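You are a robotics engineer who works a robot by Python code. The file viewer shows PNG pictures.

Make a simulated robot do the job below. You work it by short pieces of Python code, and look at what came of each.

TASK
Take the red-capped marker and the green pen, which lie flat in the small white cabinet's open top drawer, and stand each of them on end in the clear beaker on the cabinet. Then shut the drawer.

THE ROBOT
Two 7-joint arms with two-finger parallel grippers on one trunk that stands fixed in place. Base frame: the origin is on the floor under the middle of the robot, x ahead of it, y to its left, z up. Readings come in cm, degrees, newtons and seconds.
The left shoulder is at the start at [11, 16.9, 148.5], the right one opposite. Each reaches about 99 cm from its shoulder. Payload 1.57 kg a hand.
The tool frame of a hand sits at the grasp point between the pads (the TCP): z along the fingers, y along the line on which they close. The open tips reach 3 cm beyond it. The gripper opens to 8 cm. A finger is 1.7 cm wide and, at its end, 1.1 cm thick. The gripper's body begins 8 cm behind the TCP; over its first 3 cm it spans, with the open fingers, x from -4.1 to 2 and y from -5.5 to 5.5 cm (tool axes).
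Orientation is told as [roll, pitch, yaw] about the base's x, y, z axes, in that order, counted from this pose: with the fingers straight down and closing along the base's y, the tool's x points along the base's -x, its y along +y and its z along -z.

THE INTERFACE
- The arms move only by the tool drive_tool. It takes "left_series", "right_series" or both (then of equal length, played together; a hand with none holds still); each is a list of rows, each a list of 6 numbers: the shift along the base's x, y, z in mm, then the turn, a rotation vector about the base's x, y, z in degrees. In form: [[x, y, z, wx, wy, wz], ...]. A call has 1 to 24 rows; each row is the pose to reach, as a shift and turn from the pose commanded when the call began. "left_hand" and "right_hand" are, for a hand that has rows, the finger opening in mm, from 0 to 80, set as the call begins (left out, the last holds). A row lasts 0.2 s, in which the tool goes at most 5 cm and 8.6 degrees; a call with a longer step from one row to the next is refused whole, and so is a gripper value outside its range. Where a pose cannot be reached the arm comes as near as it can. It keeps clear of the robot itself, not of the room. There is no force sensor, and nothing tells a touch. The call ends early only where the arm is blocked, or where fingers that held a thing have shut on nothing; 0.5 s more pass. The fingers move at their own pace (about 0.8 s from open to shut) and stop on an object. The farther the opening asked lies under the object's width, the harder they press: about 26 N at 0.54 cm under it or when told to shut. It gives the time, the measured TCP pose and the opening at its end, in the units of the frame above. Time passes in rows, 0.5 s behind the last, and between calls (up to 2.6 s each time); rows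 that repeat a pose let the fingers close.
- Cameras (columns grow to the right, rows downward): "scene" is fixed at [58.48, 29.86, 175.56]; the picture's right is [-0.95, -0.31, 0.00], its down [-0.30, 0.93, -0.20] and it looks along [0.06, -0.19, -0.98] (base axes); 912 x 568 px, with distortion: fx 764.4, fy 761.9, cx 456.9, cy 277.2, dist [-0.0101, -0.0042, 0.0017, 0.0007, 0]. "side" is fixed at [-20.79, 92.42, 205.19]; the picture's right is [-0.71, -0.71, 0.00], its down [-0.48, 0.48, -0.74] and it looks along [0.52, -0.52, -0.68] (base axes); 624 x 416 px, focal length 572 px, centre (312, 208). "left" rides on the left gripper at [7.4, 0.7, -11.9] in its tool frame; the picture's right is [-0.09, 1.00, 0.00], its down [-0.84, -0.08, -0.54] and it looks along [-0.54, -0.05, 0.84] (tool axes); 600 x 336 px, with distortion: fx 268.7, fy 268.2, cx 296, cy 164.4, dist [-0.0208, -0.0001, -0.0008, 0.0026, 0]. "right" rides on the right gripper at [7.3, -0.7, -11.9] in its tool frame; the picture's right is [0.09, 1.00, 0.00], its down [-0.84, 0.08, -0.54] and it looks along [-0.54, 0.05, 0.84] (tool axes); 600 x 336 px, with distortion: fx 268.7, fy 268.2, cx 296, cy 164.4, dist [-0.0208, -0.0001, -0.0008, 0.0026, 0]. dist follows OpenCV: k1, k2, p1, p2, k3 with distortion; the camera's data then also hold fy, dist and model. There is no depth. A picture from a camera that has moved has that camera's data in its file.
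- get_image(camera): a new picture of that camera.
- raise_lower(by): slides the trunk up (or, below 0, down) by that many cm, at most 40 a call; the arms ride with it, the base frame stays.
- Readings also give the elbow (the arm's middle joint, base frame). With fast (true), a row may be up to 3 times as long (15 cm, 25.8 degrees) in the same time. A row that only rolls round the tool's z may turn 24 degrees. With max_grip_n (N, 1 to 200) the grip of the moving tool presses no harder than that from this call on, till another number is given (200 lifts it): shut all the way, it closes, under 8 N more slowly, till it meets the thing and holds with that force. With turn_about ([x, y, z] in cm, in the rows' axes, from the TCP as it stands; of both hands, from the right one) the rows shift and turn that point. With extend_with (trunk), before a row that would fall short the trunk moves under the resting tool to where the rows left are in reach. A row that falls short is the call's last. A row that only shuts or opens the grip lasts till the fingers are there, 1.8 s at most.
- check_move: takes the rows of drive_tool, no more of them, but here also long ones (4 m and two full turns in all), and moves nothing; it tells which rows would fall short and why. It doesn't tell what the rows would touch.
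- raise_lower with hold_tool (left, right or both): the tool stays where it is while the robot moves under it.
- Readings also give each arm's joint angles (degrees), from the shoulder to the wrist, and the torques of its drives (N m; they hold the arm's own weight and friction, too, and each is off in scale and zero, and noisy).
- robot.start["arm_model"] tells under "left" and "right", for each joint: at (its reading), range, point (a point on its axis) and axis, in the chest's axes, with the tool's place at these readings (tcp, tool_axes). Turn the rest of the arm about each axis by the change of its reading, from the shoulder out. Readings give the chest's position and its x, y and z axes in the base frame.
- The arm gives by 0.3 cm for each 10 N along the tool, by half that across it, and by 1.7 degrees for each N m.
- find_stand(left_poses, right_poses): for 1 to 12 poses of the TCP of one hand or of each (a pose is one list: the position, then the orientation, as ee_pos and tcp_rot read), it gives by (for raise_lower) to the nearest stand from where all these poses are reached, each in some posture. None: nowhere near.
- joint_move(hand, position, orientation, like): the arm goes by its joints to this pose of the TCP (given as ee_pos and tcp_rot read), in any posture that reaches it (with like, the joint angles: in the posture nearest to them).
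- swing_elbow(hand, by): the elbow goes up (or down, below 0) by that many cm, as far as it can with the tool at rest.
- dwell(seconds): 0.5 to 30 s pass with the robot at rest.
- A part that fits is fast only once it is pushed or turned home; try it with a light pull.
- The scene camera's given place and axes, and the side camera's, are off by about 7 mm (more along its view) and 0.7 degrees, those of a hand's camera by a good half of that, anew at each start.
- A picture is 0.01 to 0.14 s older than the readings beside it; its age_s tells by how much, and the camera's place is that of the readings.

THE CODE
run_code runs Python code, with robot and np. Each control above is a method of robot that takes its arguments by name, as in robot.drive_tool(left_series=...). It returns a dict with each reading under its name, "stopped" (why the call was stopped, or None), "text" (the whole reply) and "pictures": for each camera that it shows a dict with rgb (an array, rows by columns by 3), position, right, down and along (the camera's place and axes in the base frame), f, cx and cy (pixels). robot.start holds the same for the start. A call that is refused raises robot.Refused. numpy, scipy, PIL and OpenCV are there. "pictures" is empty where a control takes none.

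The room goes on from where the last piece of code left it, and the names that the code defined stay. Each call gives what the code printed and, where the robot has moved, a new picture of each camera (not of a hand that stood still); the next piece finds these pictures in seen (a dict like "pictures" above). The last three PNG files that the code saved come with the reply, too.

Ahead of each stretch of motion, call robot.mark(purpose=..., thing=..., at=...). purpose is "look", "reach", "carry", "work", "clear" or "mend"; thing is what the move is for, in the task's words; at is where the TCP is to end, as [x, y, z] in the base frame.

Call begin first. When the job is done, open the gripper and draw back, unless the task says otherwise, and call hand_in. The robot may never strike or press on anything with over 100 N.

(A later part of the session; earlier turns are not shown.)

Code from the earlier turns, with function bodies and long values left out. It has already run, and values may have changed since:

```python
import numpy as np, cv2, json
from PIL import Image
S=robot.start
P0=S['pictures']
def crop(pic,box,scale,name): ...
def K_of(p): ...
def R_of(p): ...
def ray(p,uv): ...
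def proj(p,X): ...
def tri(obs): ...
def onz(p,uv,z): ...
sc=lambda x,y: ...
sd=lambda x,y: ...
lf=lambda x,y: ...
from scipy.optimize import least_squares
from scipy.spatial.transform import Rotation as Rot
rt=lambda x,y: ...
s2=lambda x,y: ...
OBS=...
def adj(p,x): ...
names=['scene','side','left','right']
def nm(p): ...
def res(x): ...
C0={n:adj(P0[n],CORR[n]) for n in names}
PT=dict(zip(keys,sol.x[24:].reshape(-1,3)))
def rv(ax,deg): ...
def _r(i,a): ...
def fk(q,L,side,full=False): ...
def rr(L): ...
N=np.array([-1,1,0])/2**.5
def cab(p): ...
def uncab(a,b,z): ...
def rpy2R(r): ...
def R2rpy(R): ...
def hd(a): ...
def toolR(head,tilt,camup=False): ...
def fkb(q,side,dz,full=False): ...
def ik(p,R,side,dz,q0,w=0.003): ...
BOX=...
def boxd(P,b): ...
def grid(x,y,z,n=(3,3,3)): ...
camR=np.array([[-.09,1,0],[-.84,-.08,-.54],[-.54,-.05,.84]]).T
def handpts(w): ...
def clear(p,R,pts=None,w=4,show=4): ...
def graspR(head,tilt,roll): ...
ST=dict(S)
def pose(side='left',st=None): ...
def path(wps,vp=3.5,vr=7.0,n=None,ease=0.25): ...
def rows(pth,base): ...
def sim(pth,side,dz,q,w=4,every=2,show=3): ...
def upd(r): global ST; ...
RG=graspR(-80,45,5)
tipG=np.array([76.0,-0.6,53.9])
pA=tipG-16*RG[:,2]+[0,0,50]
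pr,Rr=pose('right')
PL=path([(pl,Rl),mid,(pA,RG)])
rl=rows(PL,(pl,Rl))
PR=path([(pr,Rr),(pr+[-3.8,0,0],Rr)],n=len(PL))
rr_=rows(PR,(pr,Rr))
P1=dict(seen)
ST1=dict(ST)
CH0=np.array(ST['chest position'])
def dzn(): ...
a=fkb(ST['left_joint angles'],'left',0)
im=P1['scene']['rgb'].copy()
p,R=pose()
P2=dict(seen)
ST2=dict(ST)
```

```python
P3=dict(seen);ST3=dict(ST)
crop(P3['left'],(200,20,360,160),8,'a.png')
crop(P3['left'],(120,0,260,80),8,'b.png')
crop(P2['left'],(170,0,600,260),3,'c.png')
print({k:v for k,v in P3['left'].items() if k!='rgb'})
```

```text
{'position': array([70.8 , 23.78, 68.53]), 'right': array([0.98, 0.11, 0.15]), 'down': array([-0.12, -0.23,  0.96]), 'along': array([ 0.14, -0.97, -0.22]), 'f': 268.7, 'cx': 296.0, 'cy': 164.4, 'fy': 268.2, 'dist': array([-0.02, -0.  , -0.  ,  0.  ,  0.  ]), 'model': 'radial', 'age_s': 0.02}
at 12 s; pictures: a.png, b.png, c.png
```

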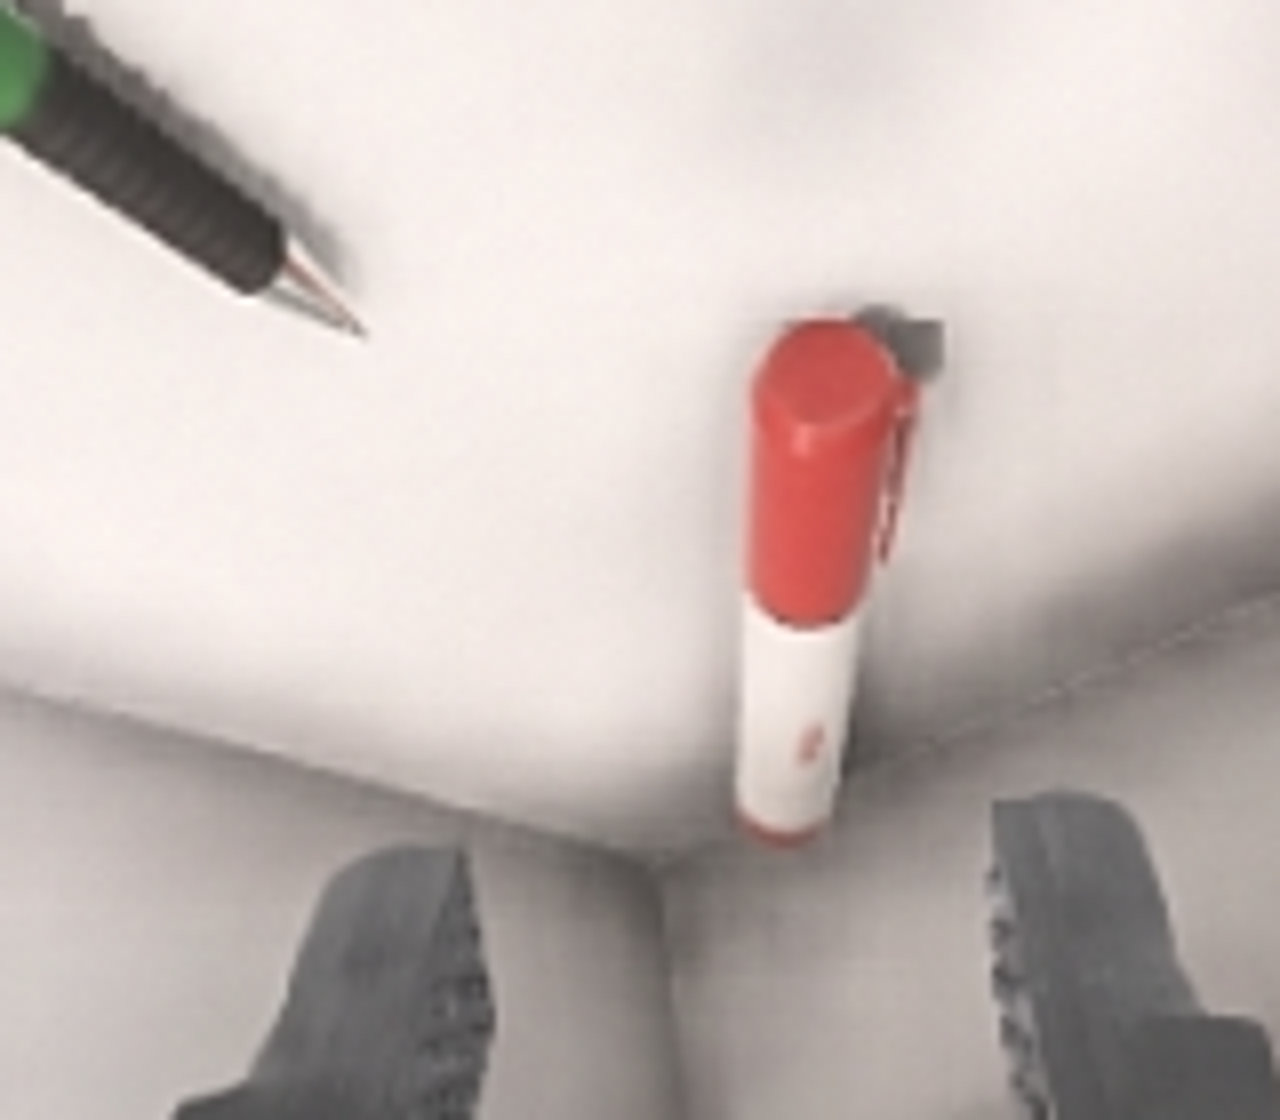

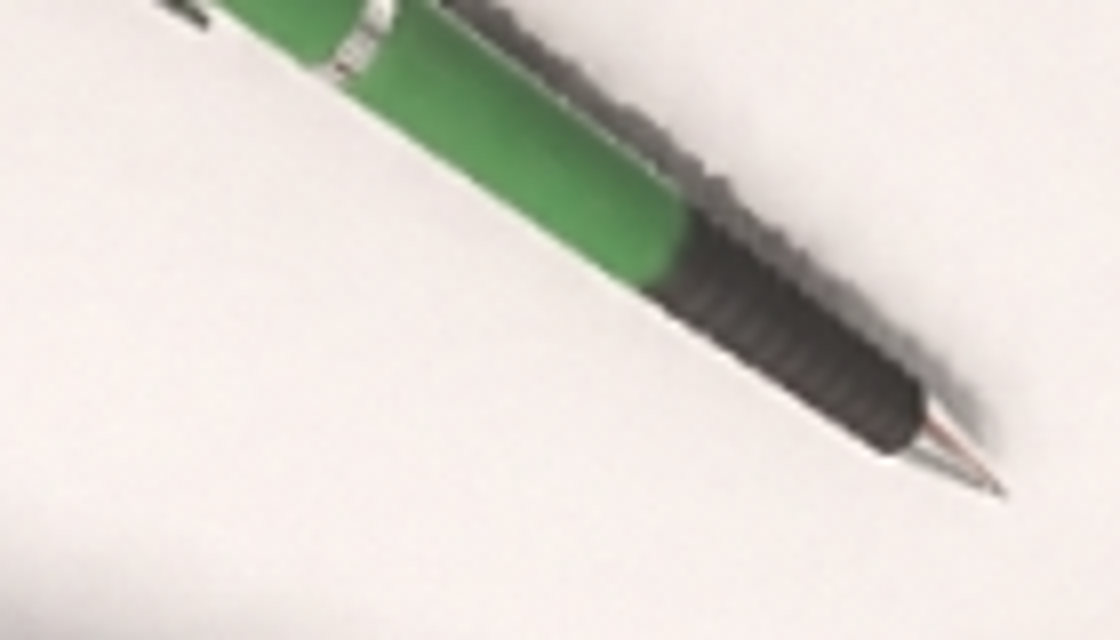

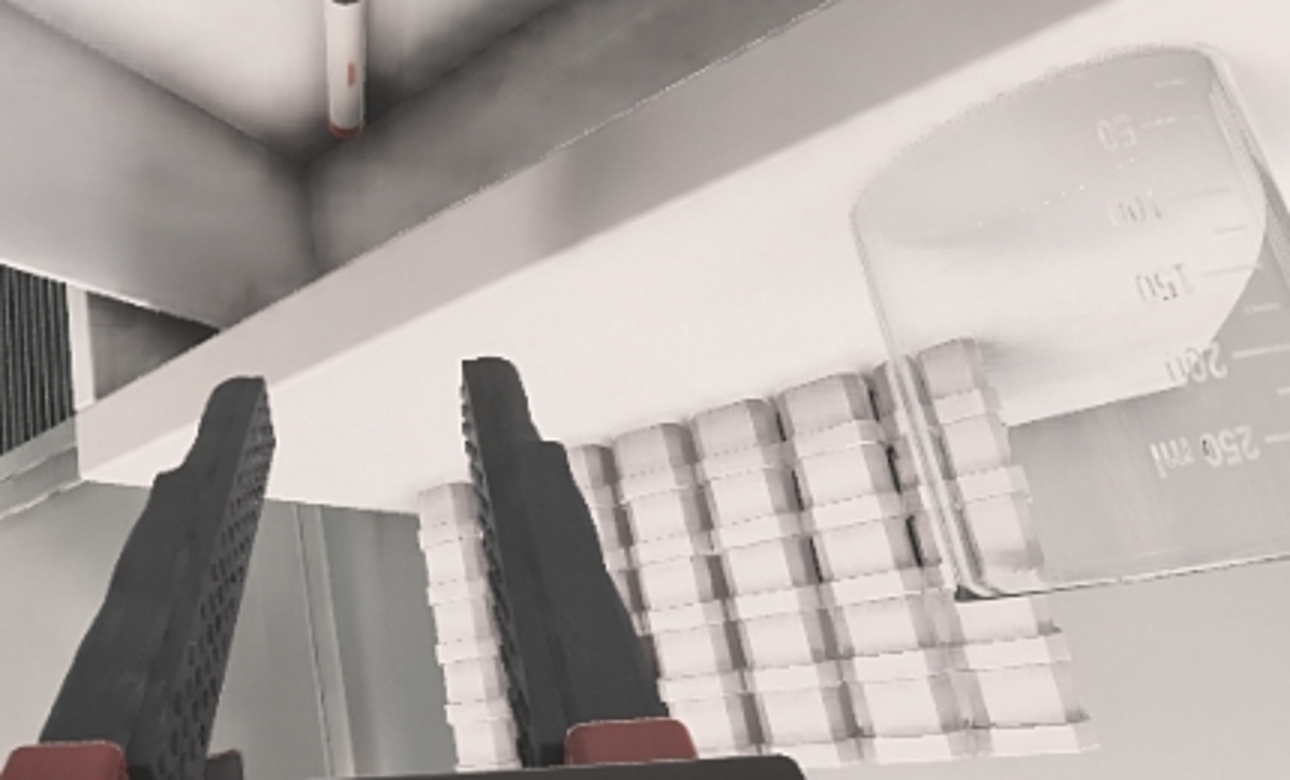

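```python
def tiles(lst,name,half=15,scale=12,cols=4):
    W=2*half*scale;rows_=(len(lst)+cols-1)//cols
    out=Image.new('RGB',(W*cols,W*rows_))
    for i,(pic,(u,v)) in enumerate(lst):
        im=Image.fromarray(pic['rgb']).crop((u-half,v-half,u+half,v+half)).resize((W,W),Image.BICUBIC)
        a=np.array(im);c=int((half+.5)*scale)
        cv2.drawMarker(a,(c,c),(0,255,255),cv2.MARKER_CROSS,10,1);cv2.putText(a,f'{u},{v}',(4,16),0,.55,(255,255,0),1)
        out.paste(Image.fromarray(a),((i%cols)*W,(i//cols)*W))
    out.save(name)
tiles([(P0['left'],(227,128)),(P0['left'],(356,117)),(P2['left'],(258,125)),(P2['left'],(324,120)),
       (P0['left'],(183,77)),(P0['left'],(193,67)),(P0['left'],(212,47)),(P0['left'],(180,97)),
       (P0['scene'],(434,262)),(P0['scene'],(443,295)),(P0['scene'],(454,335)),(P0['scene'],(403,236))],'a.png')
tiles([(P1['scene'],(334,130)),(P1['scene'],(394,140)),(P2['scene'],(377,243)),(P2['scene'],(417,249)),(P3['scene'],(386,265)),(P3['scene'],(421,270)),(P2['scene'],(525,92)),(P3['scene'],(520,127))],'b.png')
```

```text
at 12 s; pictures: a.png, b.png
```

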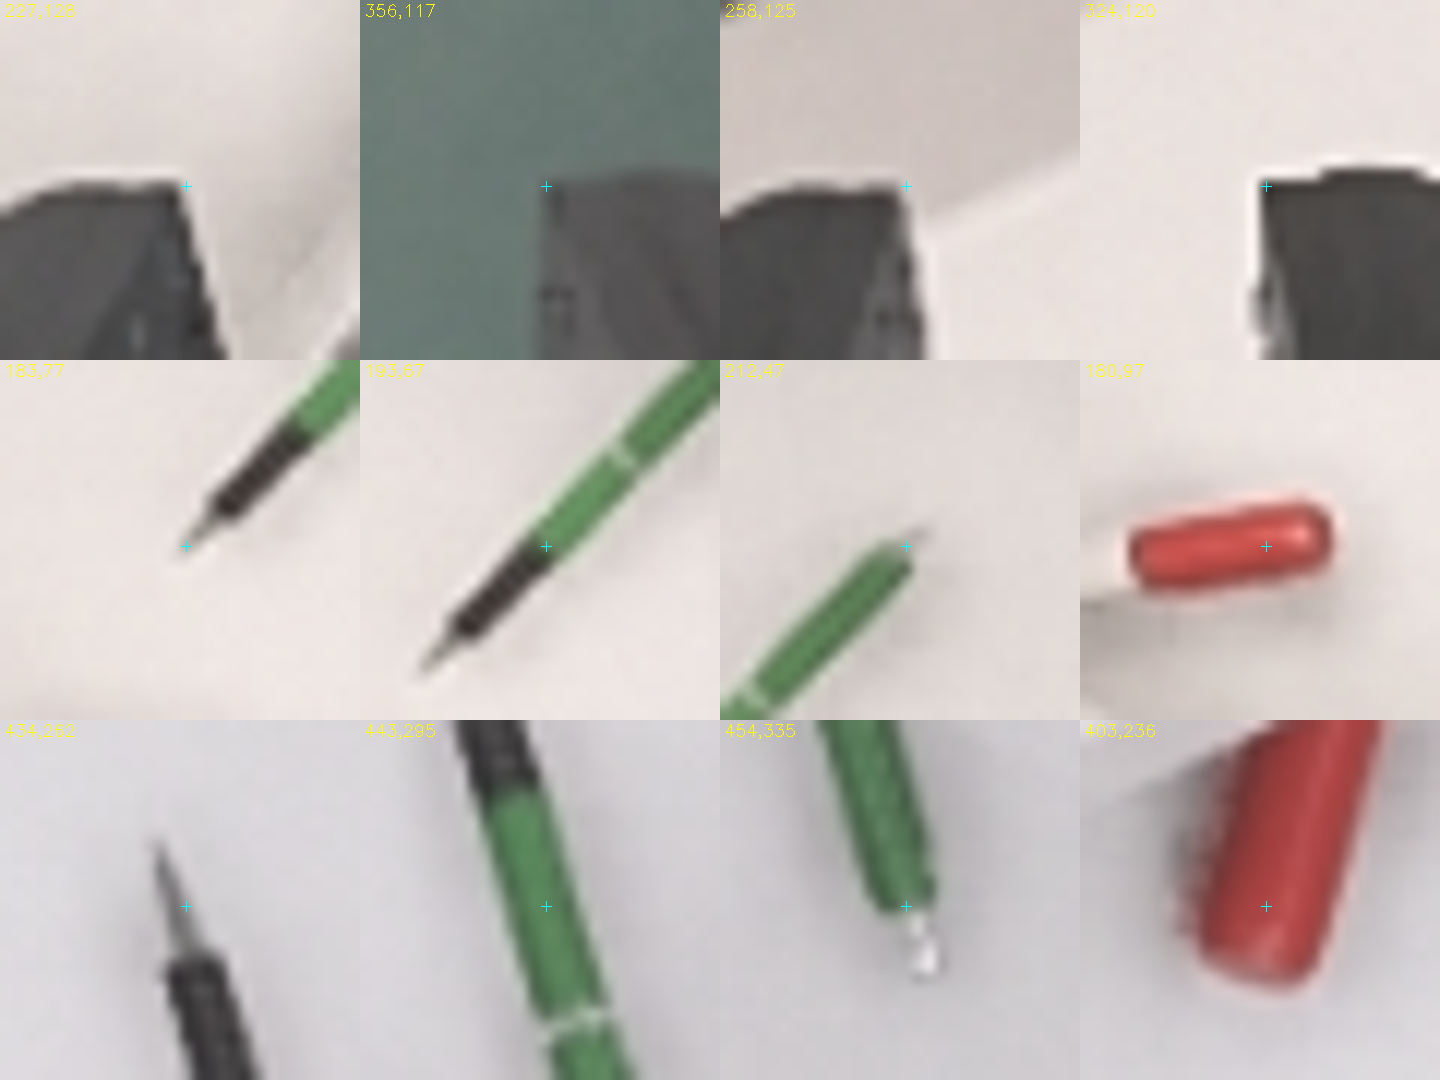

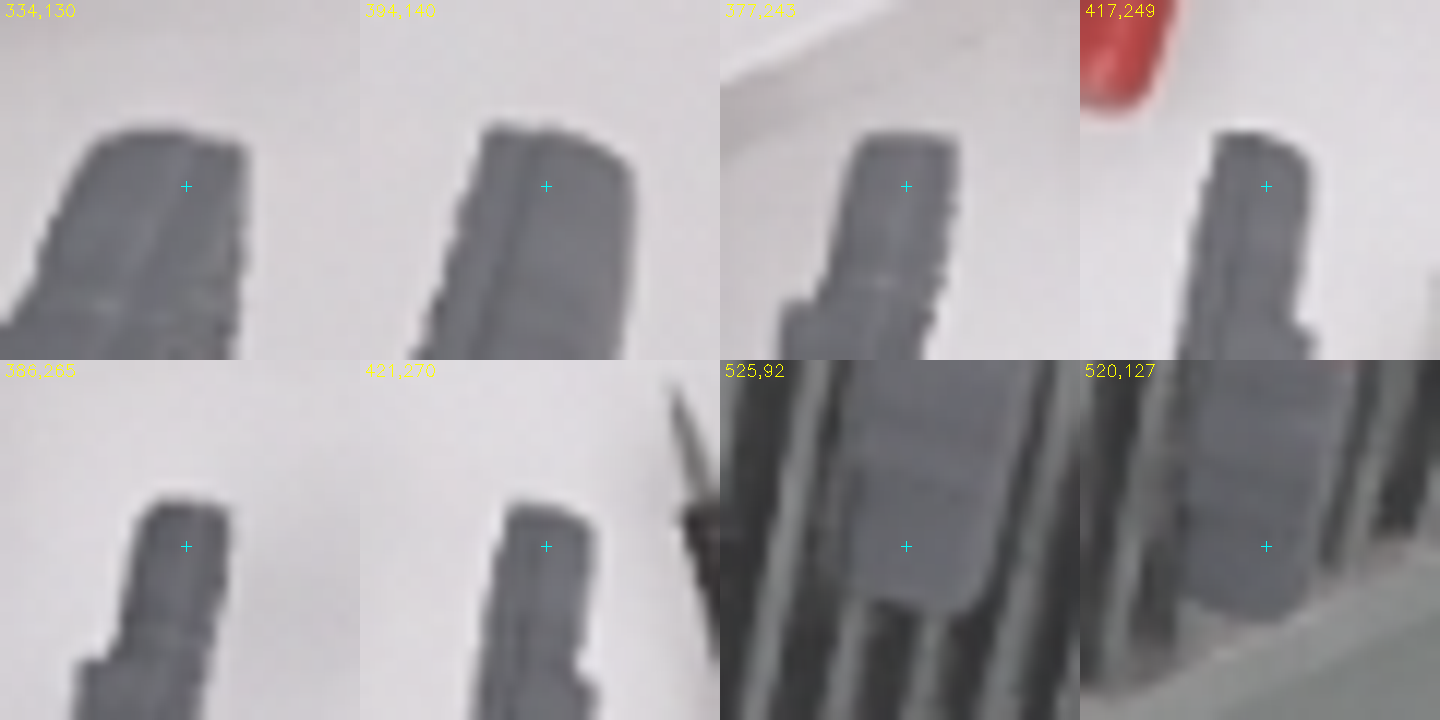

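```python
def adjc(p,x):
    R=R_of(p);q=dict(p);q['position']=np.array(p['position'])+R@x[:3]
    q['right'],q['down'],q['along']=(R@Rot.from_rotvec(np.radians(x[3:])).as_matrix()).T;return q
PICS={('scene',0):P0['scene'],('side',0):P0['side'],('left',0):P0['left'],('right',0):P0['right'],('left',1):P1['left'],('left',2):P2['left'],('left',3):P3['left'],('right',2):P2['right']}
STS={0:S,1:ST1,2:ST2,3:ST3}
def cr(x0,y0,s): return lambda x,y:(x0+(x+.5)/s-.5,y0+(y+.5)/s-.5)
a8=cr(200,20,8);b8=cr(120,0,8);c3=cr(170,0,3)
OB={k:[((nm(p),0),uv) for p,uv in v] for k,v in OBS.items()}
OB['pen_tip']=[(('scene',0),(431.6,256.3)),(('side',0),sd(639,769)[1]),(('left',0),(182.4,78)),(('left',3),b8(1006,495))]
OB['pen_blk0']+=[(('left',3),b8(900,413))]
OB['pen_blk1']+=[(('left',3),b8(657,238))]
OB['cap_end']=[(('scene',0),(402.5,241.2)),(('side',0),sd(594,714)[1]),(('left',0),(184.6,96.1)),(('left',3),a8(826,374))]
del OB['cap_start']
OB['m_far']=[(('side',0),sd(722,604)[1]),(('left',3),a8(783,815)),(('left',2),c3(345,124))]
OB['corner']=[(('left',3),a8(660,868)),(('left',2),c3(306,162))]
OB['topFR']+=[(('left',2),c3(81,478)),(('right',2),(507,134))]
FT=[(('left',0),0,+1,-1,(226.3,127.8)),(('left',0),0,+1,1,(355.8,116.5)),(('left',2),2,+1,-1,(257.6,125.2)),(('left',2),2,+1,1,(323.6,119.5)),
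    (('scene',0),1,-1,1,(339.2,126.5)),(('scene',0),1,-1,-1,(389,134.9)),(('scene',0),2,-1,1,(381.4,238.9)),(('scene',0),2,-1,-1,(412.9,244.2)),(('scene',0),3,-1,1,(389.8,261.6)),(('scene',0),3,-1,-1,(417.9,266.1))]
FLAT=[['topFR','topFL','topBL','topBR'],['dRo','dRi','dLo','dLi'],['pen_tip','pen_blk0','pen_blk1','pen_ring','pen_gend'],['cap_end','m_far']]
def bundle():
    global PT,CC,CX,FP
    keys=list(OB);pk=list(PICS)
    X0=np.array([tri([(PICS[c],uv) for c,uv in OB[k]])[0] for k in keys])
    def un(x):
        cx={n:x[6*i:6*i+6] for i,n in enumerate(names)};fp=x[24:27];nz=dict(zip(pk,x[27:27+6*len(pk)].reshape(-1,6)))
        return cx,fp,nz,dict(zip(keys,x[27+6*len(pk):].reshape(-1,3))),{c:adjc(PICS[c],cx[c[0]]+nz[c]) for c in pk}
    byc={c:[(k,uv) for k in keys for cc,uv in OB[k] if cc==c] for c in pk}
    def f(x):
        cx,fp,nz,X,C=un(x);r=[]
        for n in names:
            s=1 if n in('scene','side') else .57
            r+=list(cx[n]/(s*np.array([.45,.45,1.0,.45,.45,.45])))
        r+=list((fp-[.75,.08,3.0])/[.1,.05,.05])
        for c in pk: r+=list(nz[c]/(.001 if c[0] in('scene','side') else .07))
        for c in pk:
            if byc[c]: r+=list(((proj(C[c],[X[k] for k,_ in byc[c]])-[uv for _,uv in byc[c]])/.5).ravel())
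        for c,i,sx,sy,uv in FT:
            p,R=pose('left',STS[i]);Xf=p+R@[sx*fp[0],sy*(STS[i]['left_gripper_width']/2+fp[1]),fp[2]]
            r+=list((proj(adjc(PICS[c],cx[c[0]]),Xf)[0]-uv)/(.4 if c[0]=='left' else .8))
        for g in FLAT:
            z=np.array([X[k][2] for k in g]);r+=list((z-z.mean())/.05)
        return np.array(r)
    s=least_squares(f,np.r_[np.zeros(24),.75,.08,3,np.zeros(6*len(pk)),X0.ravel()],loss='soft_l1',f_scale=2)
    CX,FP,nz,PT,CC=un(s.x);print('cost',s.cost,'finger',FP)
    cov=np.linalg.inv(s.jac.T@s.jac);sd_=np.sqrt(np.diag(cov))[27+6*len(pk):].reshape(-1,3)
    for n in names:print(n,CX[n])
    for k,e in zip(keys,sd_):
        if not k.startswith('stack'):print(k,PT[k],'+-',e,[(proj(CC[c],PT[k])[0]-uv).round(1).tolist() for c,uv in OB[k]])
bundle()
```

```text
cost 62.32731865458295 finger [0.78 0.1  3.  ]
scene [ 0.15 -0.37  2.16  0.36  0.19  0.01]
side [ 0.02  0.03 -0.25  0.26 -0.19  0.09]
left [ 0.44  0.05 -0.74 -0.23 -0.16 -0.28]
right [ 0.36  0.12  0.2  -0.09  0.24  0.06]
pen_tip [70.83  3.38 54.35] +- [0.07 0.13 0.17] [[-0.1, -0.1], [0.2, -0.8], [-0.1, 0.1], [-0.2, -0.3]]
pen_blk0 [69.86  4.78 54.32] +- [0.07 0.12 0.17] [[-0.2, -0.2], [-0.1, 0.0], [0.3, -0.5], [0.2, 0.2], [-0.1, 0.2]]
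pen_blk1 [68.02  7.5  54.33] +- [0.07 0.11 0.17] [[0.1, 0.1], [0.3, -0.0], [-0.3, 0.4], [-0.1, 0.1]]
pen_ring [66.17 10.21 54.35] +- [0.08 0.12 0.18] [[0.1, -0.0], [0.4, -0.3], [-0.3, 0.2]]
pen_gend [63.34 14.39 54.34] +- [0.09 0.11 0.18] [[0.3, 0.1], [-0.3, -0.1], [0.0, 0.2], [-0.1, -0.0]]
cap_end [76.05  2.57 54.74] +- [0.08 0.13 0.17] [[-0.4, -0.0], [0.3, 0.1], [0.0, -0.3], [-0.0, 0.0]]
topFR [63.62 -8.2  72.46] +- [0.07 0.12 0.13] [[-0.0, 0.0], [-1.0, 0.2], [0.3, -0.4], [0.1, -0.7], [0.0, 0.2]]
topFL [91.29 19.59 72.45] +- [0.11 0.11 0.15] [[-0.1, 0.1], [-0.3, -0.1]]
topBL [124.22 -13.44  72.45] +- [0.2  0.21 0.15] [[0.1, -0.1], [0.2, 0.1]]
topBR [ 96.81 -41.16  72.45] +- [0.23 0.29 0.15] [[-0.0, -0.1], [-0.1, -0.1]]
dRo [43.36 14.4  69.04] +- [0.11 0.13 0.21] [[-0.1, 0.1], [0.2, -0.1]]
dRi [44.65 13.06 69.05] +- [0.1  0.13 0.21] [[-0.1, -0.1], [0.0, 0.5]]
dLo [68.8  39.76 69.03] +- [0.11 0.11 0.2 ] [[-0.0, -0.2], [0.2, -0.2], [0.2, 0.1]]
dLi [70.2  38.54 69.04] +- [0.11 0.1  0.2 ] [[0.1, -0.0], [0.1, 0.4], [0.0, -0.2]]
beaker [88.26 10.55 81.96] +- [0.1  0.11 0.19] [[-0.0, -0.0], [0.0, -0.0]]
m_far [ 77.07 -10.98  54.74] +- [0.1  0.23 0.18] [[-0.3, 0.4], [-0.1, -0.2], [0.1, 0.4]]
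corner [ 75.18 -14.54  54.22] +- [0.11 0.49 0.29] [[0.1, -0.0], [-0.1, 0.0]]
at 12 s; pictures: none, as the robot has not moved
```

```python
O=PT['topFR'].copy();BK=PT['beaker'].copy()
o,v=ray(CC[('left',2)],c3(500,180));print('underside',cab(o+v*(-cab(o)[1]/(v@N))))
o,v=ray(CC[('left',2)],c3(700,193));print('top edge',cab(o+v*(-cab(o)[1]/(v@N))))
for k in ('dRo','dRi','dLo','dLi','topFL','beaker','corner','m_far','cap_end','pen_tip','pen_gend'):print(k,cab(PT[k]))
BOX.update({'top':((0,39.3),(-47,0),(69.7,72.45)),'front':((1.6,37.7),(28.4,30.3),(50,69.05)),'sideL':((35.2,36.6),(-14,28.4),(52,65.5)),'sideR':((2.7,4.),(-14,28.4),(52,65.5)),'floor':((3,37),(-14,28.4),(52,53.85))})
def handpts(w):
    f=[grid((-.8,.8),(s*w/2,s*(w/2+1.0)),(0,3),(2,2,5)) for s in(1,-1)]+[grid((-1.0,1.0),(s*w/2,s*(w/2+1.6)),(-8,0),(2,2,9)) for s in(1,-1)]
    b=[grid((-4.1,0),(-1.7,1.7),(-12,-8),(4,3,4)),grid((-2.4,2.4),(-4,4),(-13.5,-8),(3,7,4)),grid((-1.5,1.5),(-w/2-1.6,w/2+1.6),(-10,-7),(2,2,2))]
    return {'fing':np.vstack(f),'body':np.vstack(b),'cam':grid((-3.1,3.1),(-2.2,2.2),(-2.6,.2))@camR.T+[7.4,.7,-11.9]}
md=PT['m_far']-PT['cap_end'];md/=np.linalg.norm(md)
q0=np.array(ST['left_joint angles'])
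for head,tilt,roll in [(-80,45,5),(-80,45,3),(-80,42,3),(-78,42,3),(-80,42,4),(-82,42,3)]:
    R=graspR(head,tilt,roll);tip=PT['cap_end']+md*3.0;p=tip-3*R[:,2]
    q,e=ik(p,R,'left',-50,q0);print(head,tilt,roll,q.round(0),round(e,2),clear(p,R,fkb(q,'left',-50)[2],3.4,5))
```

```text
underside [20.35 -0.   69.72]
top edge [24.98 -0.   72.51]
dRo [ 1.66 30.31 69.04]
dRi [ 1.62 28.45 69.05]
dLo [37.58 30.25 69.03]
dLi [37.71 28.4  69.04]
topFL [39.22  0.09 72.45]
beaker [30.67 -4.16 81.96]
corner [  3.69 -12.65  54.22]
m_far [  7.54 -11.48  54.74]
cap_end [16.4  -1.17 54.74]
pen_tip [13.28  3.09 54.35]
pen_gend [15.77 16.17 54.34]
-80 45 5 [ 19.  26. -10.   3.  40. -27. -85.] 0.01 [(0.1, 'fing', 'floor'), (2.2, 'arm', 'front'), (2.9, 'body', 'top'), (3.1, 'wrist', 'top'), (3.6, 'cam', 'floor')]
-80 45 3 [ 13.  27.  -6.   2.  43. -27. -86.] 0.01 [(0.2, 'fing', 'floor'), (2.7, 'body', 'top'), (2.9, 'wrist', 'top'), (3.2, 'arm', 'front'), (3.7, 'cam', 'floor')]
-80 42 3 [ 13.  28.  -7.   2.  39. -27. -84.] 0.01 [(0.2, 'fing', 'floor'), (2.0, 'body', 'top'), (2.2, 'wrist', 'top'), (3.8, 'arm', 'front'), (4.5, 'cam', 'floor')]
-78 42 3 [ 19.  27. -11.   3.  37. -27. -79.] 0.01 [(0.2, 'fing', 'floor'), (2.1, 'body', 'top'), (2.4, 'wrist', 'top'), (3.0, 'arm', 'front'), (4.5, 'cam', 'floor')]
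-80 42 4 [ 16.  27.  -9.   3.  38. -27. -83.] 0.01 [(0.2, 'fing', 'floor'), (2.1, 'body', 'top'), (2.3, 'wrist', 'top'), (3.3, 'arm', 'front'), (4.5, 'cam', 'floor')]
-82 42 3 [  4.  29.  -0.   0.  42. -28. -90.] 0.06 [(0.2, 'fing', 'floor'), (1.8, 'body', 'top'), (2.0, 'wrist', 'top'), (4.5, 'cam', 'floor'), (5.1, 'arm', 'top')]
at 12 s; pictures: none, as the robot has not moved
```

```python
RG=graspR(-80,44,3);tipG=PT['cap_end']+md*3.0+[-0.15,0,0];pG=tipG-3*RG[:,2]
def go(wps,grip=None,check=True,base=None,dry=False,w=3.4,every=3,**kw):
    base=base or pose()
    pk={k:kw.pop(k) for k in ('vp','vr','n','ease') if k in kw}
    pth=path([base]+wps,**pk);rw=rows(pth,base)
    if dry: sim(pth,'left',dzn(),ST['left_joint angles'],w,every,4)
    t=robot.check_move(left_series=rw)['text'];print(t)
    if dry or 'would fall short' in t: return None
    if grip is not None: kw['left_hand']=grip
    r=upd(robot.drive_tool(left_series=rw,**kw));print('aim',wps[-1][0],R2rpy(wps[-1][1]),'stopped',r['stopped']);return r
robot.mark(purpose='reach',thing='red-capped marker',at=[float(x) for x in pG.round(1)])
go([(pG-2.0*RG[:,2],RG)],grip=35,vp=2.2)
```

```text
rows 6 max step 2.07 0.42
every row is in reach
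time: 13.9
left_ee_pos: [75.25, 3.02, 58.43]
left_tcp_rot: [4.4, -44.1, -83.1]
left_gripper_width: 3.5
left_joint angles: [21.6, 28.5, -11.1, 0.9, 41.8, -26.7, -85.2]
left_joint torques: [-0.37, 16.45, 0.15, 3.03, 1.3, 0.06, 0.0]
left_elbow: [52.01, 22.87, 79.48]
right_ee_pos: [63.76, -23.22, 64.23]
right_tcp_rot: [0.0, 0.1, 0.0]
right_gripper_width: 7.99
right_joint angles: [62.0, 30.9, -36.4, 6.4, 2.8, -38.8, 12.1]
right_joint torques: [-0.15, 8.18, 0.36, 3.57, 0.01, -0.05, 0.06]
right_elbow: [44.85, -27.09, 86.54]
left joints allow a turn about the tool's z of: [90.0, -270.0]
trunk travel left (down, up): [-29.9, 59.1]
chest position: [0.28, -0.01, 89.75]
chest axes: [[1.0, 0.0001, -0.0035], [-0.0001, 1.0, 0.0002], [0.0035, -0.0002, 1.0]]
aim [75.34  2.96 58.33] [  4.17 -43.92 -82.89] stopped None
at 14 s; pictures: scene, left, side
```

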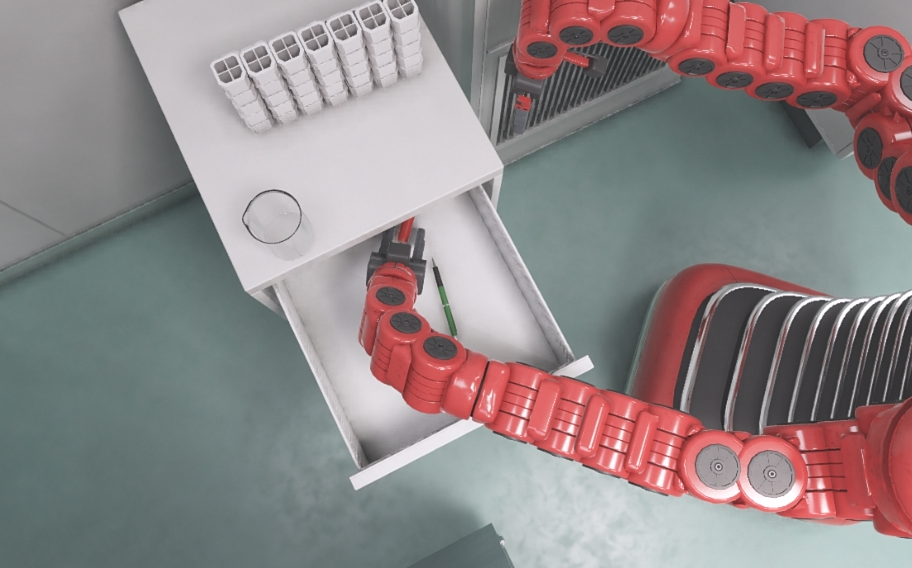

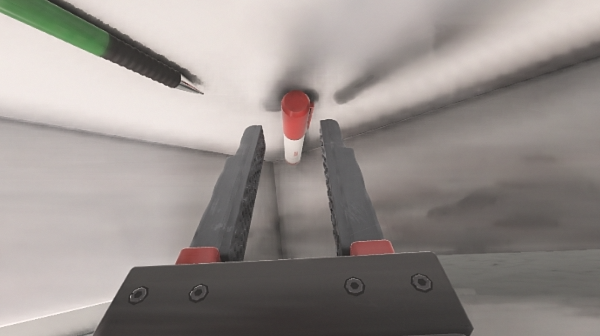

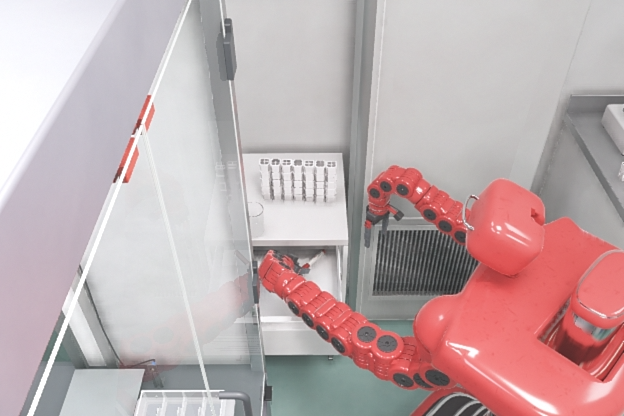

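```python
P4=dict(seen);ST4=dict(ST)
c=adjc(P4['left'],CX['left'])
for k in ('cap_end','m_far','pen_tip','pen_blk0','pen_blk1','corner'):print(k,proj(c,PT[k]))
crop(P4['left'],(190,60,350,180),8,'a.png')
crop(P4['left'],(0,0,220,110),6,'b.png')
```

```text
cap_end [[294.1   99.51]]
m_far [[291.37 157.45]]
pen_tip [[200.73  91.62]]
pen_blk0 [[173.94  78.03]]
pen_blk1 [[102.7   43.25]]
corner [[272.88 162.25]]
at 14 s; pictures: a.png, b.png
```

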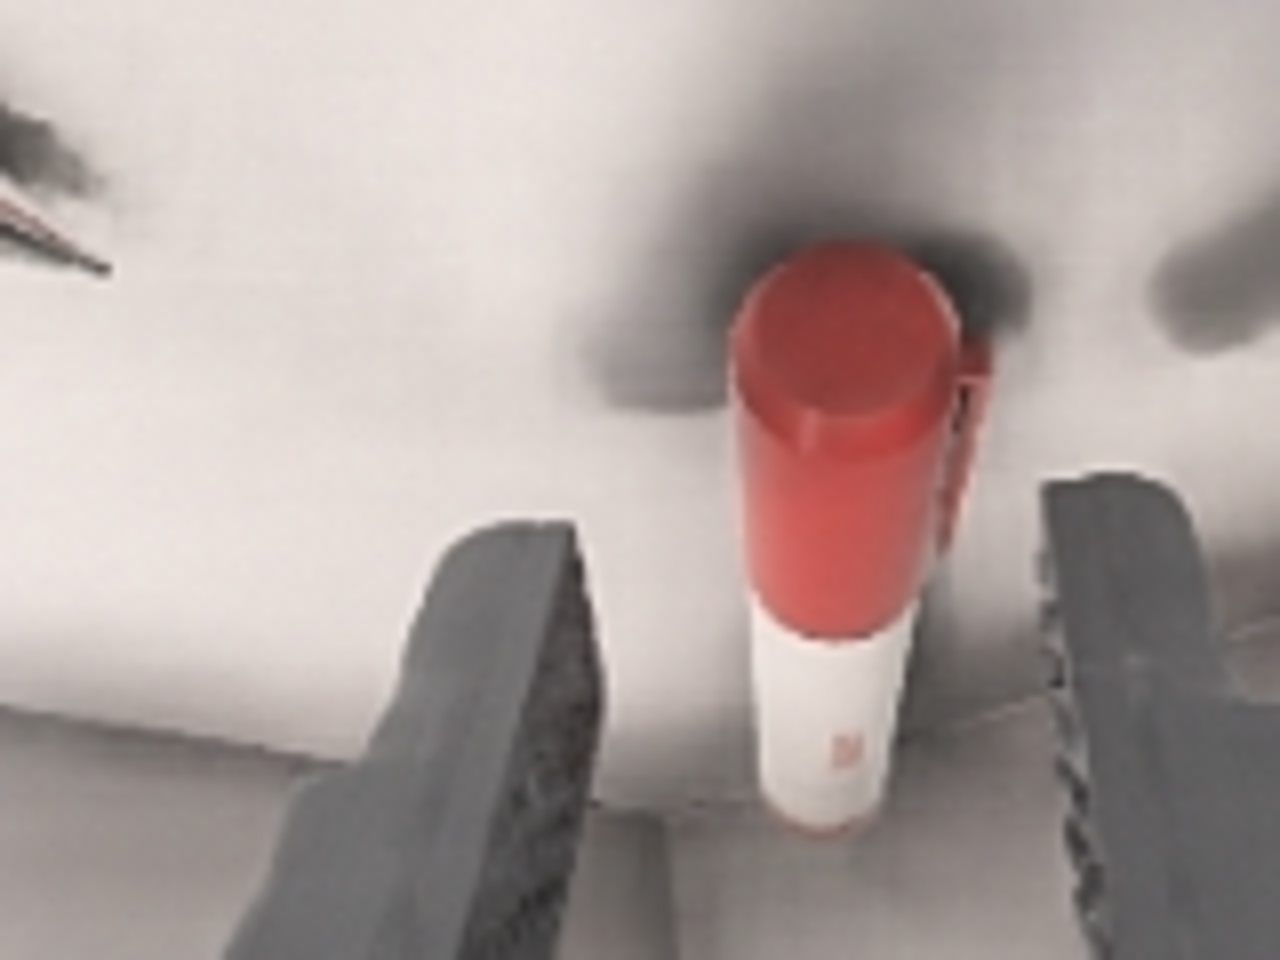

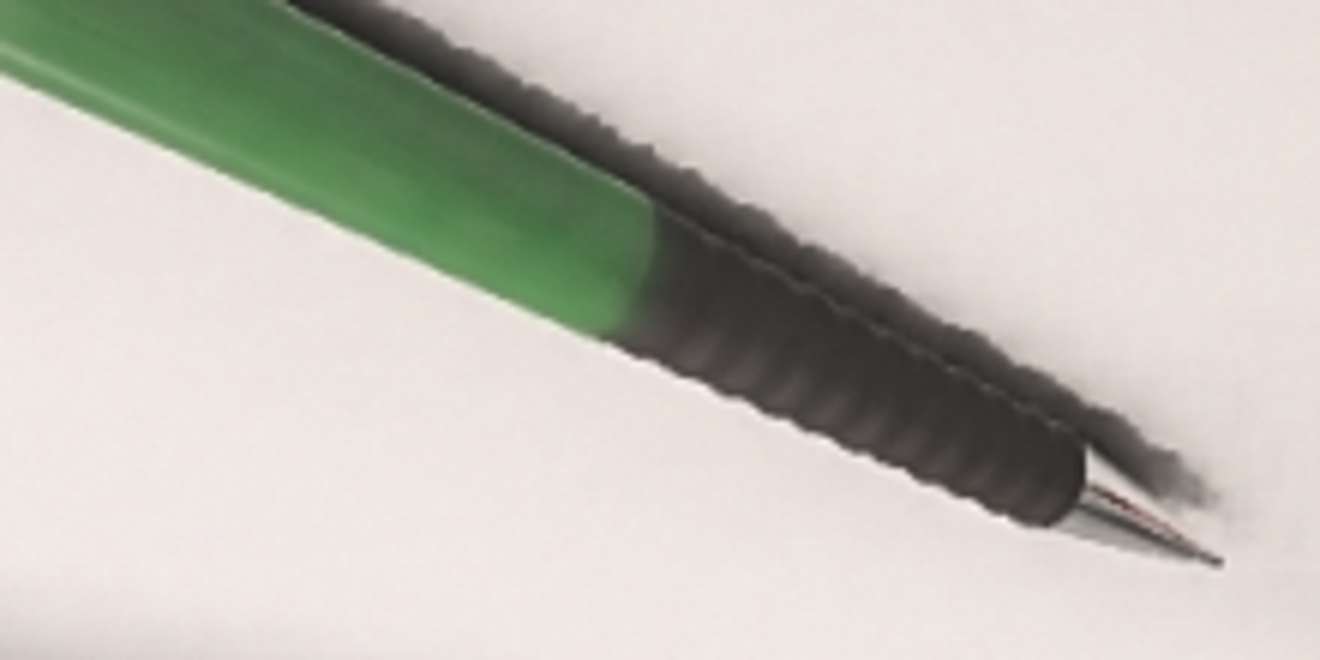

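```python
PICS[('left',4)]=P4['left'];STS[4]=ST4
a4=cr(190,60,8);b4=cr(0,0,6)
OB['cap_end']+=[(('left',4),a4(848,327))];OB['m_far']+=[(('left',4),a4(822,783))];OB['pen_tip']+=[(('left',4),b4(1224,564))];OB['corner']+=[(('left',4),a4(663,813))]
bundle()
md=PT['m_far']-PT['cap_end'];md/=np.linalg.norm(md)
tip2=PT['cap_end']+md*3.0+[-0.1,0,0];print(tipG,tip2)
if np.linalg.norm(tip2-tipG)<0.4:
    tipG=tip2;pG=tipG-3*RG[:,2]
    r=go([(pG,RG)],n=3)
    if r and not r['stopped']:
        r=upd(robot.drive_tool(left_series=[[0]*6],left_hand=0))
```

```text
cost 66.48991733772282 finger [0.81 0.1  3.  ]
scene [ 0.19 -0.36  2.1   0.39  0.16  0.02]
side [ 0.02  0.04 -0.34  0.28 -0.19  0.1 ]
left [ 0.44  0.01 -0.79 -0.29 -0.14 -0.28]
right [ 0.33  0.13  0.17 -0.11  0.23  0.07]
pen_tip [70.88  3.33 54.35] +- [0.06 0.12 0.14] [[-0.2, -0.3], [0.2, -0.9], [-0.1, 0.2], [0.1, 0.0], [-0.2, -0.3]]
pen_blk0 [69.89  4.76 54.3 ] +- [0.06 0.11 0.15] [[-0.2, -0.1], [-0.1, 0.1], [0.3, -0.6], [0.2, 0.3], [-0.1, 0.3]]
pen_blk1 [68.05  7.48 54.32] +- [0.06 0.11 0.15] [[0.0, 0.2], [0.4, -0.1], [-0.3, 0.5], [-0.1, 0.1]]
pen_ring [66.2  10.19 54.34] +- [0.08 0.11 0.15] [[0.1, -0.0], [0.4, -0.3], [-0.3, 0.2]]
pen_gend [63.37 14.37 54.32] +- [0.08 0.11 0.15] [[0.3, 0.1], [-0.4, -0.1], [0.0, 0.2], [-0.1, -0.0]]
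cap_end [76.1   2.53 54.71] +- [0.06 0.12 0.14] [[-0.4, -0.1], [0.3, 0.1], [0.0, -0.3], [0.0, -0.0], [-0.0, 0.0]]
topFR [63.63 -8.23 72.47] +- [0.07 0.12 0.13] [[0.0, 0.1], [-1.1, 0.2], [0.3, -0.5], [0.2, -0.7], [0.0, 0.2]]
topFL [91.33 19.58 72.47] +- [0.1  0.11 0.15] [[-0.1, 0.1], [-0.3, -0.1]]
topBL [124.28 -13.49  72.46] +- [0.19 0.2  0.14] [[0.1, -0.1], [0.1, 0.2]]
topBR [ 96.86 -41.22  72.47] +- [0.23 0.28 0.15] [[-0.0, -0.1], [-0.1, -0.1]]
dRo [43.37 14.39 69.04] +- [0.1  0.13 0.2 ] [[-0.1, 0.1], [0.2, -0.1]]
dRi [44.66 13.05 69.05] +- [0.1  0.13 0.2 ] [[-0.1, -0.2], [0.0, 0.5]]
dLo [68.83 39.76 69.03] +- [0.11 0.11 0.19] [[-0.0, -0.2], [0.2, -0.1], [0.2, 0.1]]
dLi [70.23 38.54 69.03] +- [0.11 0.1  0.19] [[0.1, -0.0], [0.1, 0.5], [0.1, -0.2]]
beaker [88.28 10.52 81.97] +- [0.1  0.11 0.19] [[-0.0, -0.0], [0.0, -0.0]]
m_far [ 77.13 -11.06  54.7 ] +- [0.08 0.21 0.14] [[-0.3, 0.4], [-0.1, -0.4], [0.3, 0.4], [-0.2, 0.1]]
corner [ 75.18 -14.9   54.01] +- [0.08 0.35 0.18] [[-0.4, -0.5], [-0.4, 0.1], [0.6, 0.3]]
[76.12 -0.42 54.74] [76.22 -0.46 54.71]
rows 3 max step 0.87 0.1
every row is in reach
time: 15.1
left_ee_pos: [75.92, 1.56, 56.64]
left_tcp_rot: [4.0, -43.7, -83.1]
left_gripper_width: 3.5
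left_joint angles: [11.2, 28.6, -5.0, 0.1, 43.1, -26.3, -88.7]
left_joint torques: [0.3, 17.14, 0.22, 3.62, 1.17, -0.06, 0.06]
left_elbow: [52.8, 20.79, 79.0]
right_ee_pos: [63.88, -23.3, 64.21]
right_tcp_rot: [0.0, 0.1, 0.0]
right_gripper_width: 7.99
right_joint angles: [62.1, 30.9, -36.4, 6.4, 2.8, -38.8, 12.0]
right_joint torques: [-0.07, 8.84, 0.77, 3.56, 0.01, -0.02, 0.02]
right_elbow: [44.85, -27.09, 86.54]
left joints allow a turn about the tool's z of: [80.0, -270.0]
trunk travel left (down, up): [-29.9, 59.1]
chest position: [0.28, -0.01, 89.75]
chest axes: [[1.0, 0.0003, -0.0035], [-0.0003, 1.0, 0.0003], [0.0035, -0.0003, 1.0]]
aim [75.75  1.57 56.86] [  4.17 -43.92 -82.89] stopped None
time: 15.8
left_ee_pos: [75.97, 1.49, 56.59]
left_tcp_rot: [3.9, -43.7, -83.1]
left_gripper_width: 1.91
left_joint angles: [10.0, 28.6, -4.3, 0.0, 43.2, -26.3, -88.9]
left_joint torques: [0.31, 17.26, -0.07, 3.29, 1.15, 0.22, 0.03]
left_elbow: [52.86, 20.44, 79.22]
right_ee_pos: [63.76, -23.24, 64.11]
right_tcp_rot: [0.0, 0.1, 0.0]
right_gripper_width: 7.99
right_joint angles: [62.2, 30.8, -36.5, 6.5, 2.7, -38.8, 12.1]
right_joint torques: [-0.45, 8.76, 0.89, 3.49, 0.04, -0.01, 0.0]
right_elbow: [44.85, -27.09, 86.54]
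left joints allow a turn about the tool's z of: [80.0, -270.0]
trunk travel left (down, up): [-29.9, 59.1]
chest position: [0.28, -0.02, 89.75]
chest axes: [[1.0, 0.0, -0.0034], [0.0, 1.0, 0.0004], [0.0034, -0.0004, 1.0]]
at 16 s; pictures: scene, left, side
```

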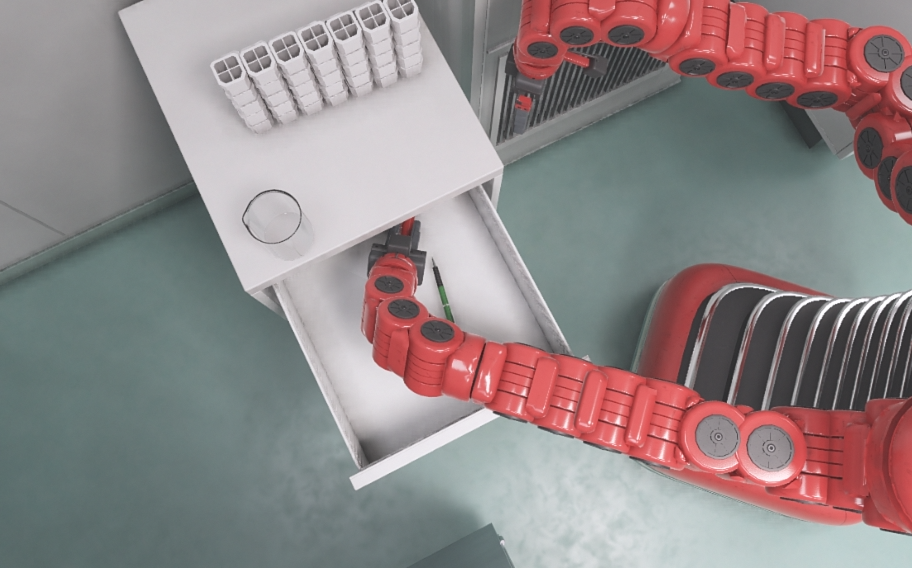

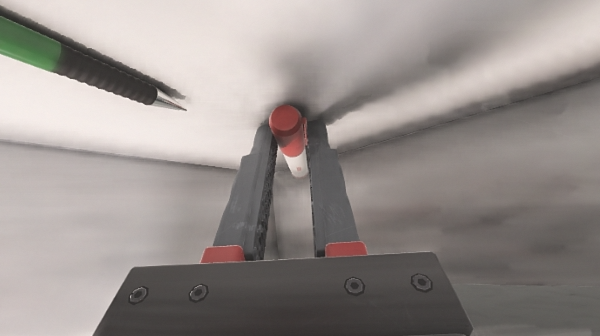

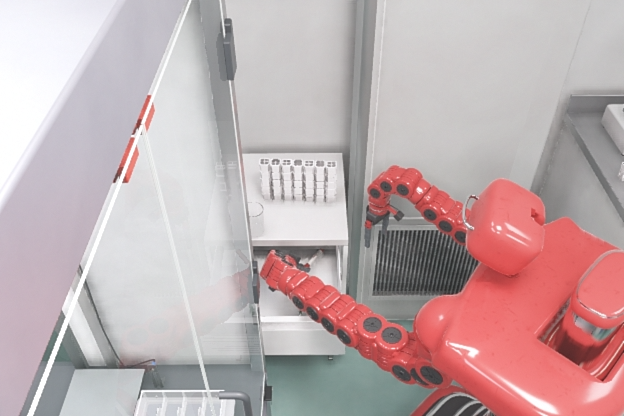

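```python
P5=dict(seen);ST5=dict(ST)
crop(P5['left'],(230,80,360,200),8,'a.png')
O=PT['topFR'].copy();BK=PT['beaker'].copy()
p,R=pose()
mdir_t=np.array([-np.cos(np.radians(43.8)),0,np.sin(np.radians(43.8))]);mg_t=np.array([0,0,(p[2]-54.71)/-R[2,2]]);print(mg_t,R@mdir_t)
mlen=13.63-( (p+R@mg_t-PT['cap_end'])@md);print('below grip',mlen)
far_t=mg_t+mdir_t*mlen
for point in (30,20,10,0,-10):
    for zf in (83.5,73.0):
        Rf=toolR(point-180,-46.2);pf=np.array([BK[0],BK[1],zf])-Rf@far_t
        for q0 in ([30,33,-20,0,-10,-25,-160.],[0,35,0,0,-20,-25,-160.]):
            q,e=ik(pf,Rf,'left',-50,np.array(q0));print(point,zf,pf,q.round(0),round(e,2),clear(pf,Rf,fkb(q,'left',-50)[2],1.9,2))
```

```text
[0.   0.   2.61] [ 0.17 -0.99 -0.  ]
below grip 10.818978157919828
30 83.5 [86.65  9.58 96.12] [ -15.   37.   -2.    6.  -31.  -30. -147.] 5.45 [(11.5, 'fing', 'beaker'), (13.3, 'fing', 'stack')]
30 83.5 [86.65  9.58 96.12] [ -15.   37.   -2.    6.  -31.  -30. -147.] 5.45 [(11.5, 'fing', 'beaker'), (13.3, 'fing', 'stack')]
30 73.0 [86.65  9.58 85.62] [ -15.   37.   -1.    1.  -32.  -27. -137.] 1.85 [(1.0, 'fing', 'beaker'), (8.8, 'body', 'beaker')]
30 73.0 [86.65  9.58 85.62] [ -15.   37.   -1.    1.  -32.  -27. -137.] 1.85 [(1.0, 'fing', 'beaker'), (8.8, 'body', 'beaker')]
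20 83.5 [86.51  9.88 96.12] [ -12.   37.   -1.    6.  -23.  -30. -156.] 4.04 [(11.5, 'fing', 'beaker'), (13.5, 'fing', 'stack')]
20 83.5 [86.51  9.88 96.12] [ -12.   37.   -1.    6.  -23.  -30. -156.] 4.04 [(11.5, 'fing', 'beaker'), (13.5, 'fing', 'stack')]
20 73.0 [86.51  9.88 85.62] [ -12.   37.   -2.    2.  -24.  -26. -149.] 0.24 [(1.0, 'fing', 'beaker'), (8.8, 'body', 'beaker')]
20 73.0 [86.51  9.88 85.62] [ -12.   37.   -1.    2.  -24.  -26. -149.] 0.24 [(1.0, 'fing', 'beaker'), (8.8, 'body', 'beaker')]
10 83.5 [86.43 10.2  96.12] [  -9.   37.   -1.    7.  -14.  -30. -166.] 3.07 [(11.5, 'fing', 'beaker'), (13.6, 'fing', 'stack')]
10 83.5 [86.43 10.2  96.12] [  -9.   37.   -1.    7.  -15.  -30. -166.] 3.07 [(11.5, 'fing', 'beaker'), (13.6, 'fing', 'stack')]
10 73.0 [86.43 10.2  85.62] [  10.   37.  -13.    3.  -11.  -26. -153.] 0.0 [(1.0, 'fing', 'beaker'), (8.8, 'body', 'beaker')]
10 73.0 [86.43 10.2  85.62] [   2.   35.   -8.    6.  -14.  -28. -159.] 0.0 [(1.0, 'fing', 'beaker'), (8.8, 'body', 'beaker')]
0 83.5 [86.4  10.52 96.12] [  -0.   37.   -4.    7.   -4.  -30. -172.] 2.69 [(11.5, 'fing', 'beaker'), (13.7, 'fing', 'stack')]
0 83.5 [86.4  10.52 96.12] [  -0.   37.   -4.    7.   -4.  -30. -172.] 2.69 [(11.5, 'fing', 'beaker'), (13.7, 'fing', 'stack')]
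0 73.0 [86.4  10.52 85.62] [  19.   37.  -16.    3.   -1.  -25. -163.] 0.0 [(1.0, 'fing', 'beaker'), (8.8, 'body', 'beaker')]
0 73.0 [86.4  10.52 85.62] [  11.   34.  -11.    7.   -5.  -28. -168.] 0.0 [(1.0, 'fing', 'beaker'), (8.8, 'body', 'beaker')]
-10 83.5 [86.43 10.85 96.12] [  17.   37.  -13.    8.    6.  -30. -172.] 4.08 [(11.5, 'fing', 'beaker'), (13.9, 'fing', 'stack')]
-10 83.5 [86.43 10.85 96.12] [  17.   37.  -13.    8.    6.  -30. -172.] 4.08 [(11.5, 'fing', 'beaker'), (13.9, 'fing', 'stack')]
-10 73.0 [86.43 10.85 85.62] [  27.   37.  -20.    4.    9.  -24. -172.] 1.02 [(1.0, 'fing', 'beaker'), (8.8, 'body', 'beaker')]
-10 73.0 [86.43 10.85 85.62] [  27.   37.  -20.    4.    9.  -24. -172.] 1.02 [(1.0, 'fing', 'beaker'), (8.8, 'body', 'beaker')]
at 16 s; pictures: a.png
```

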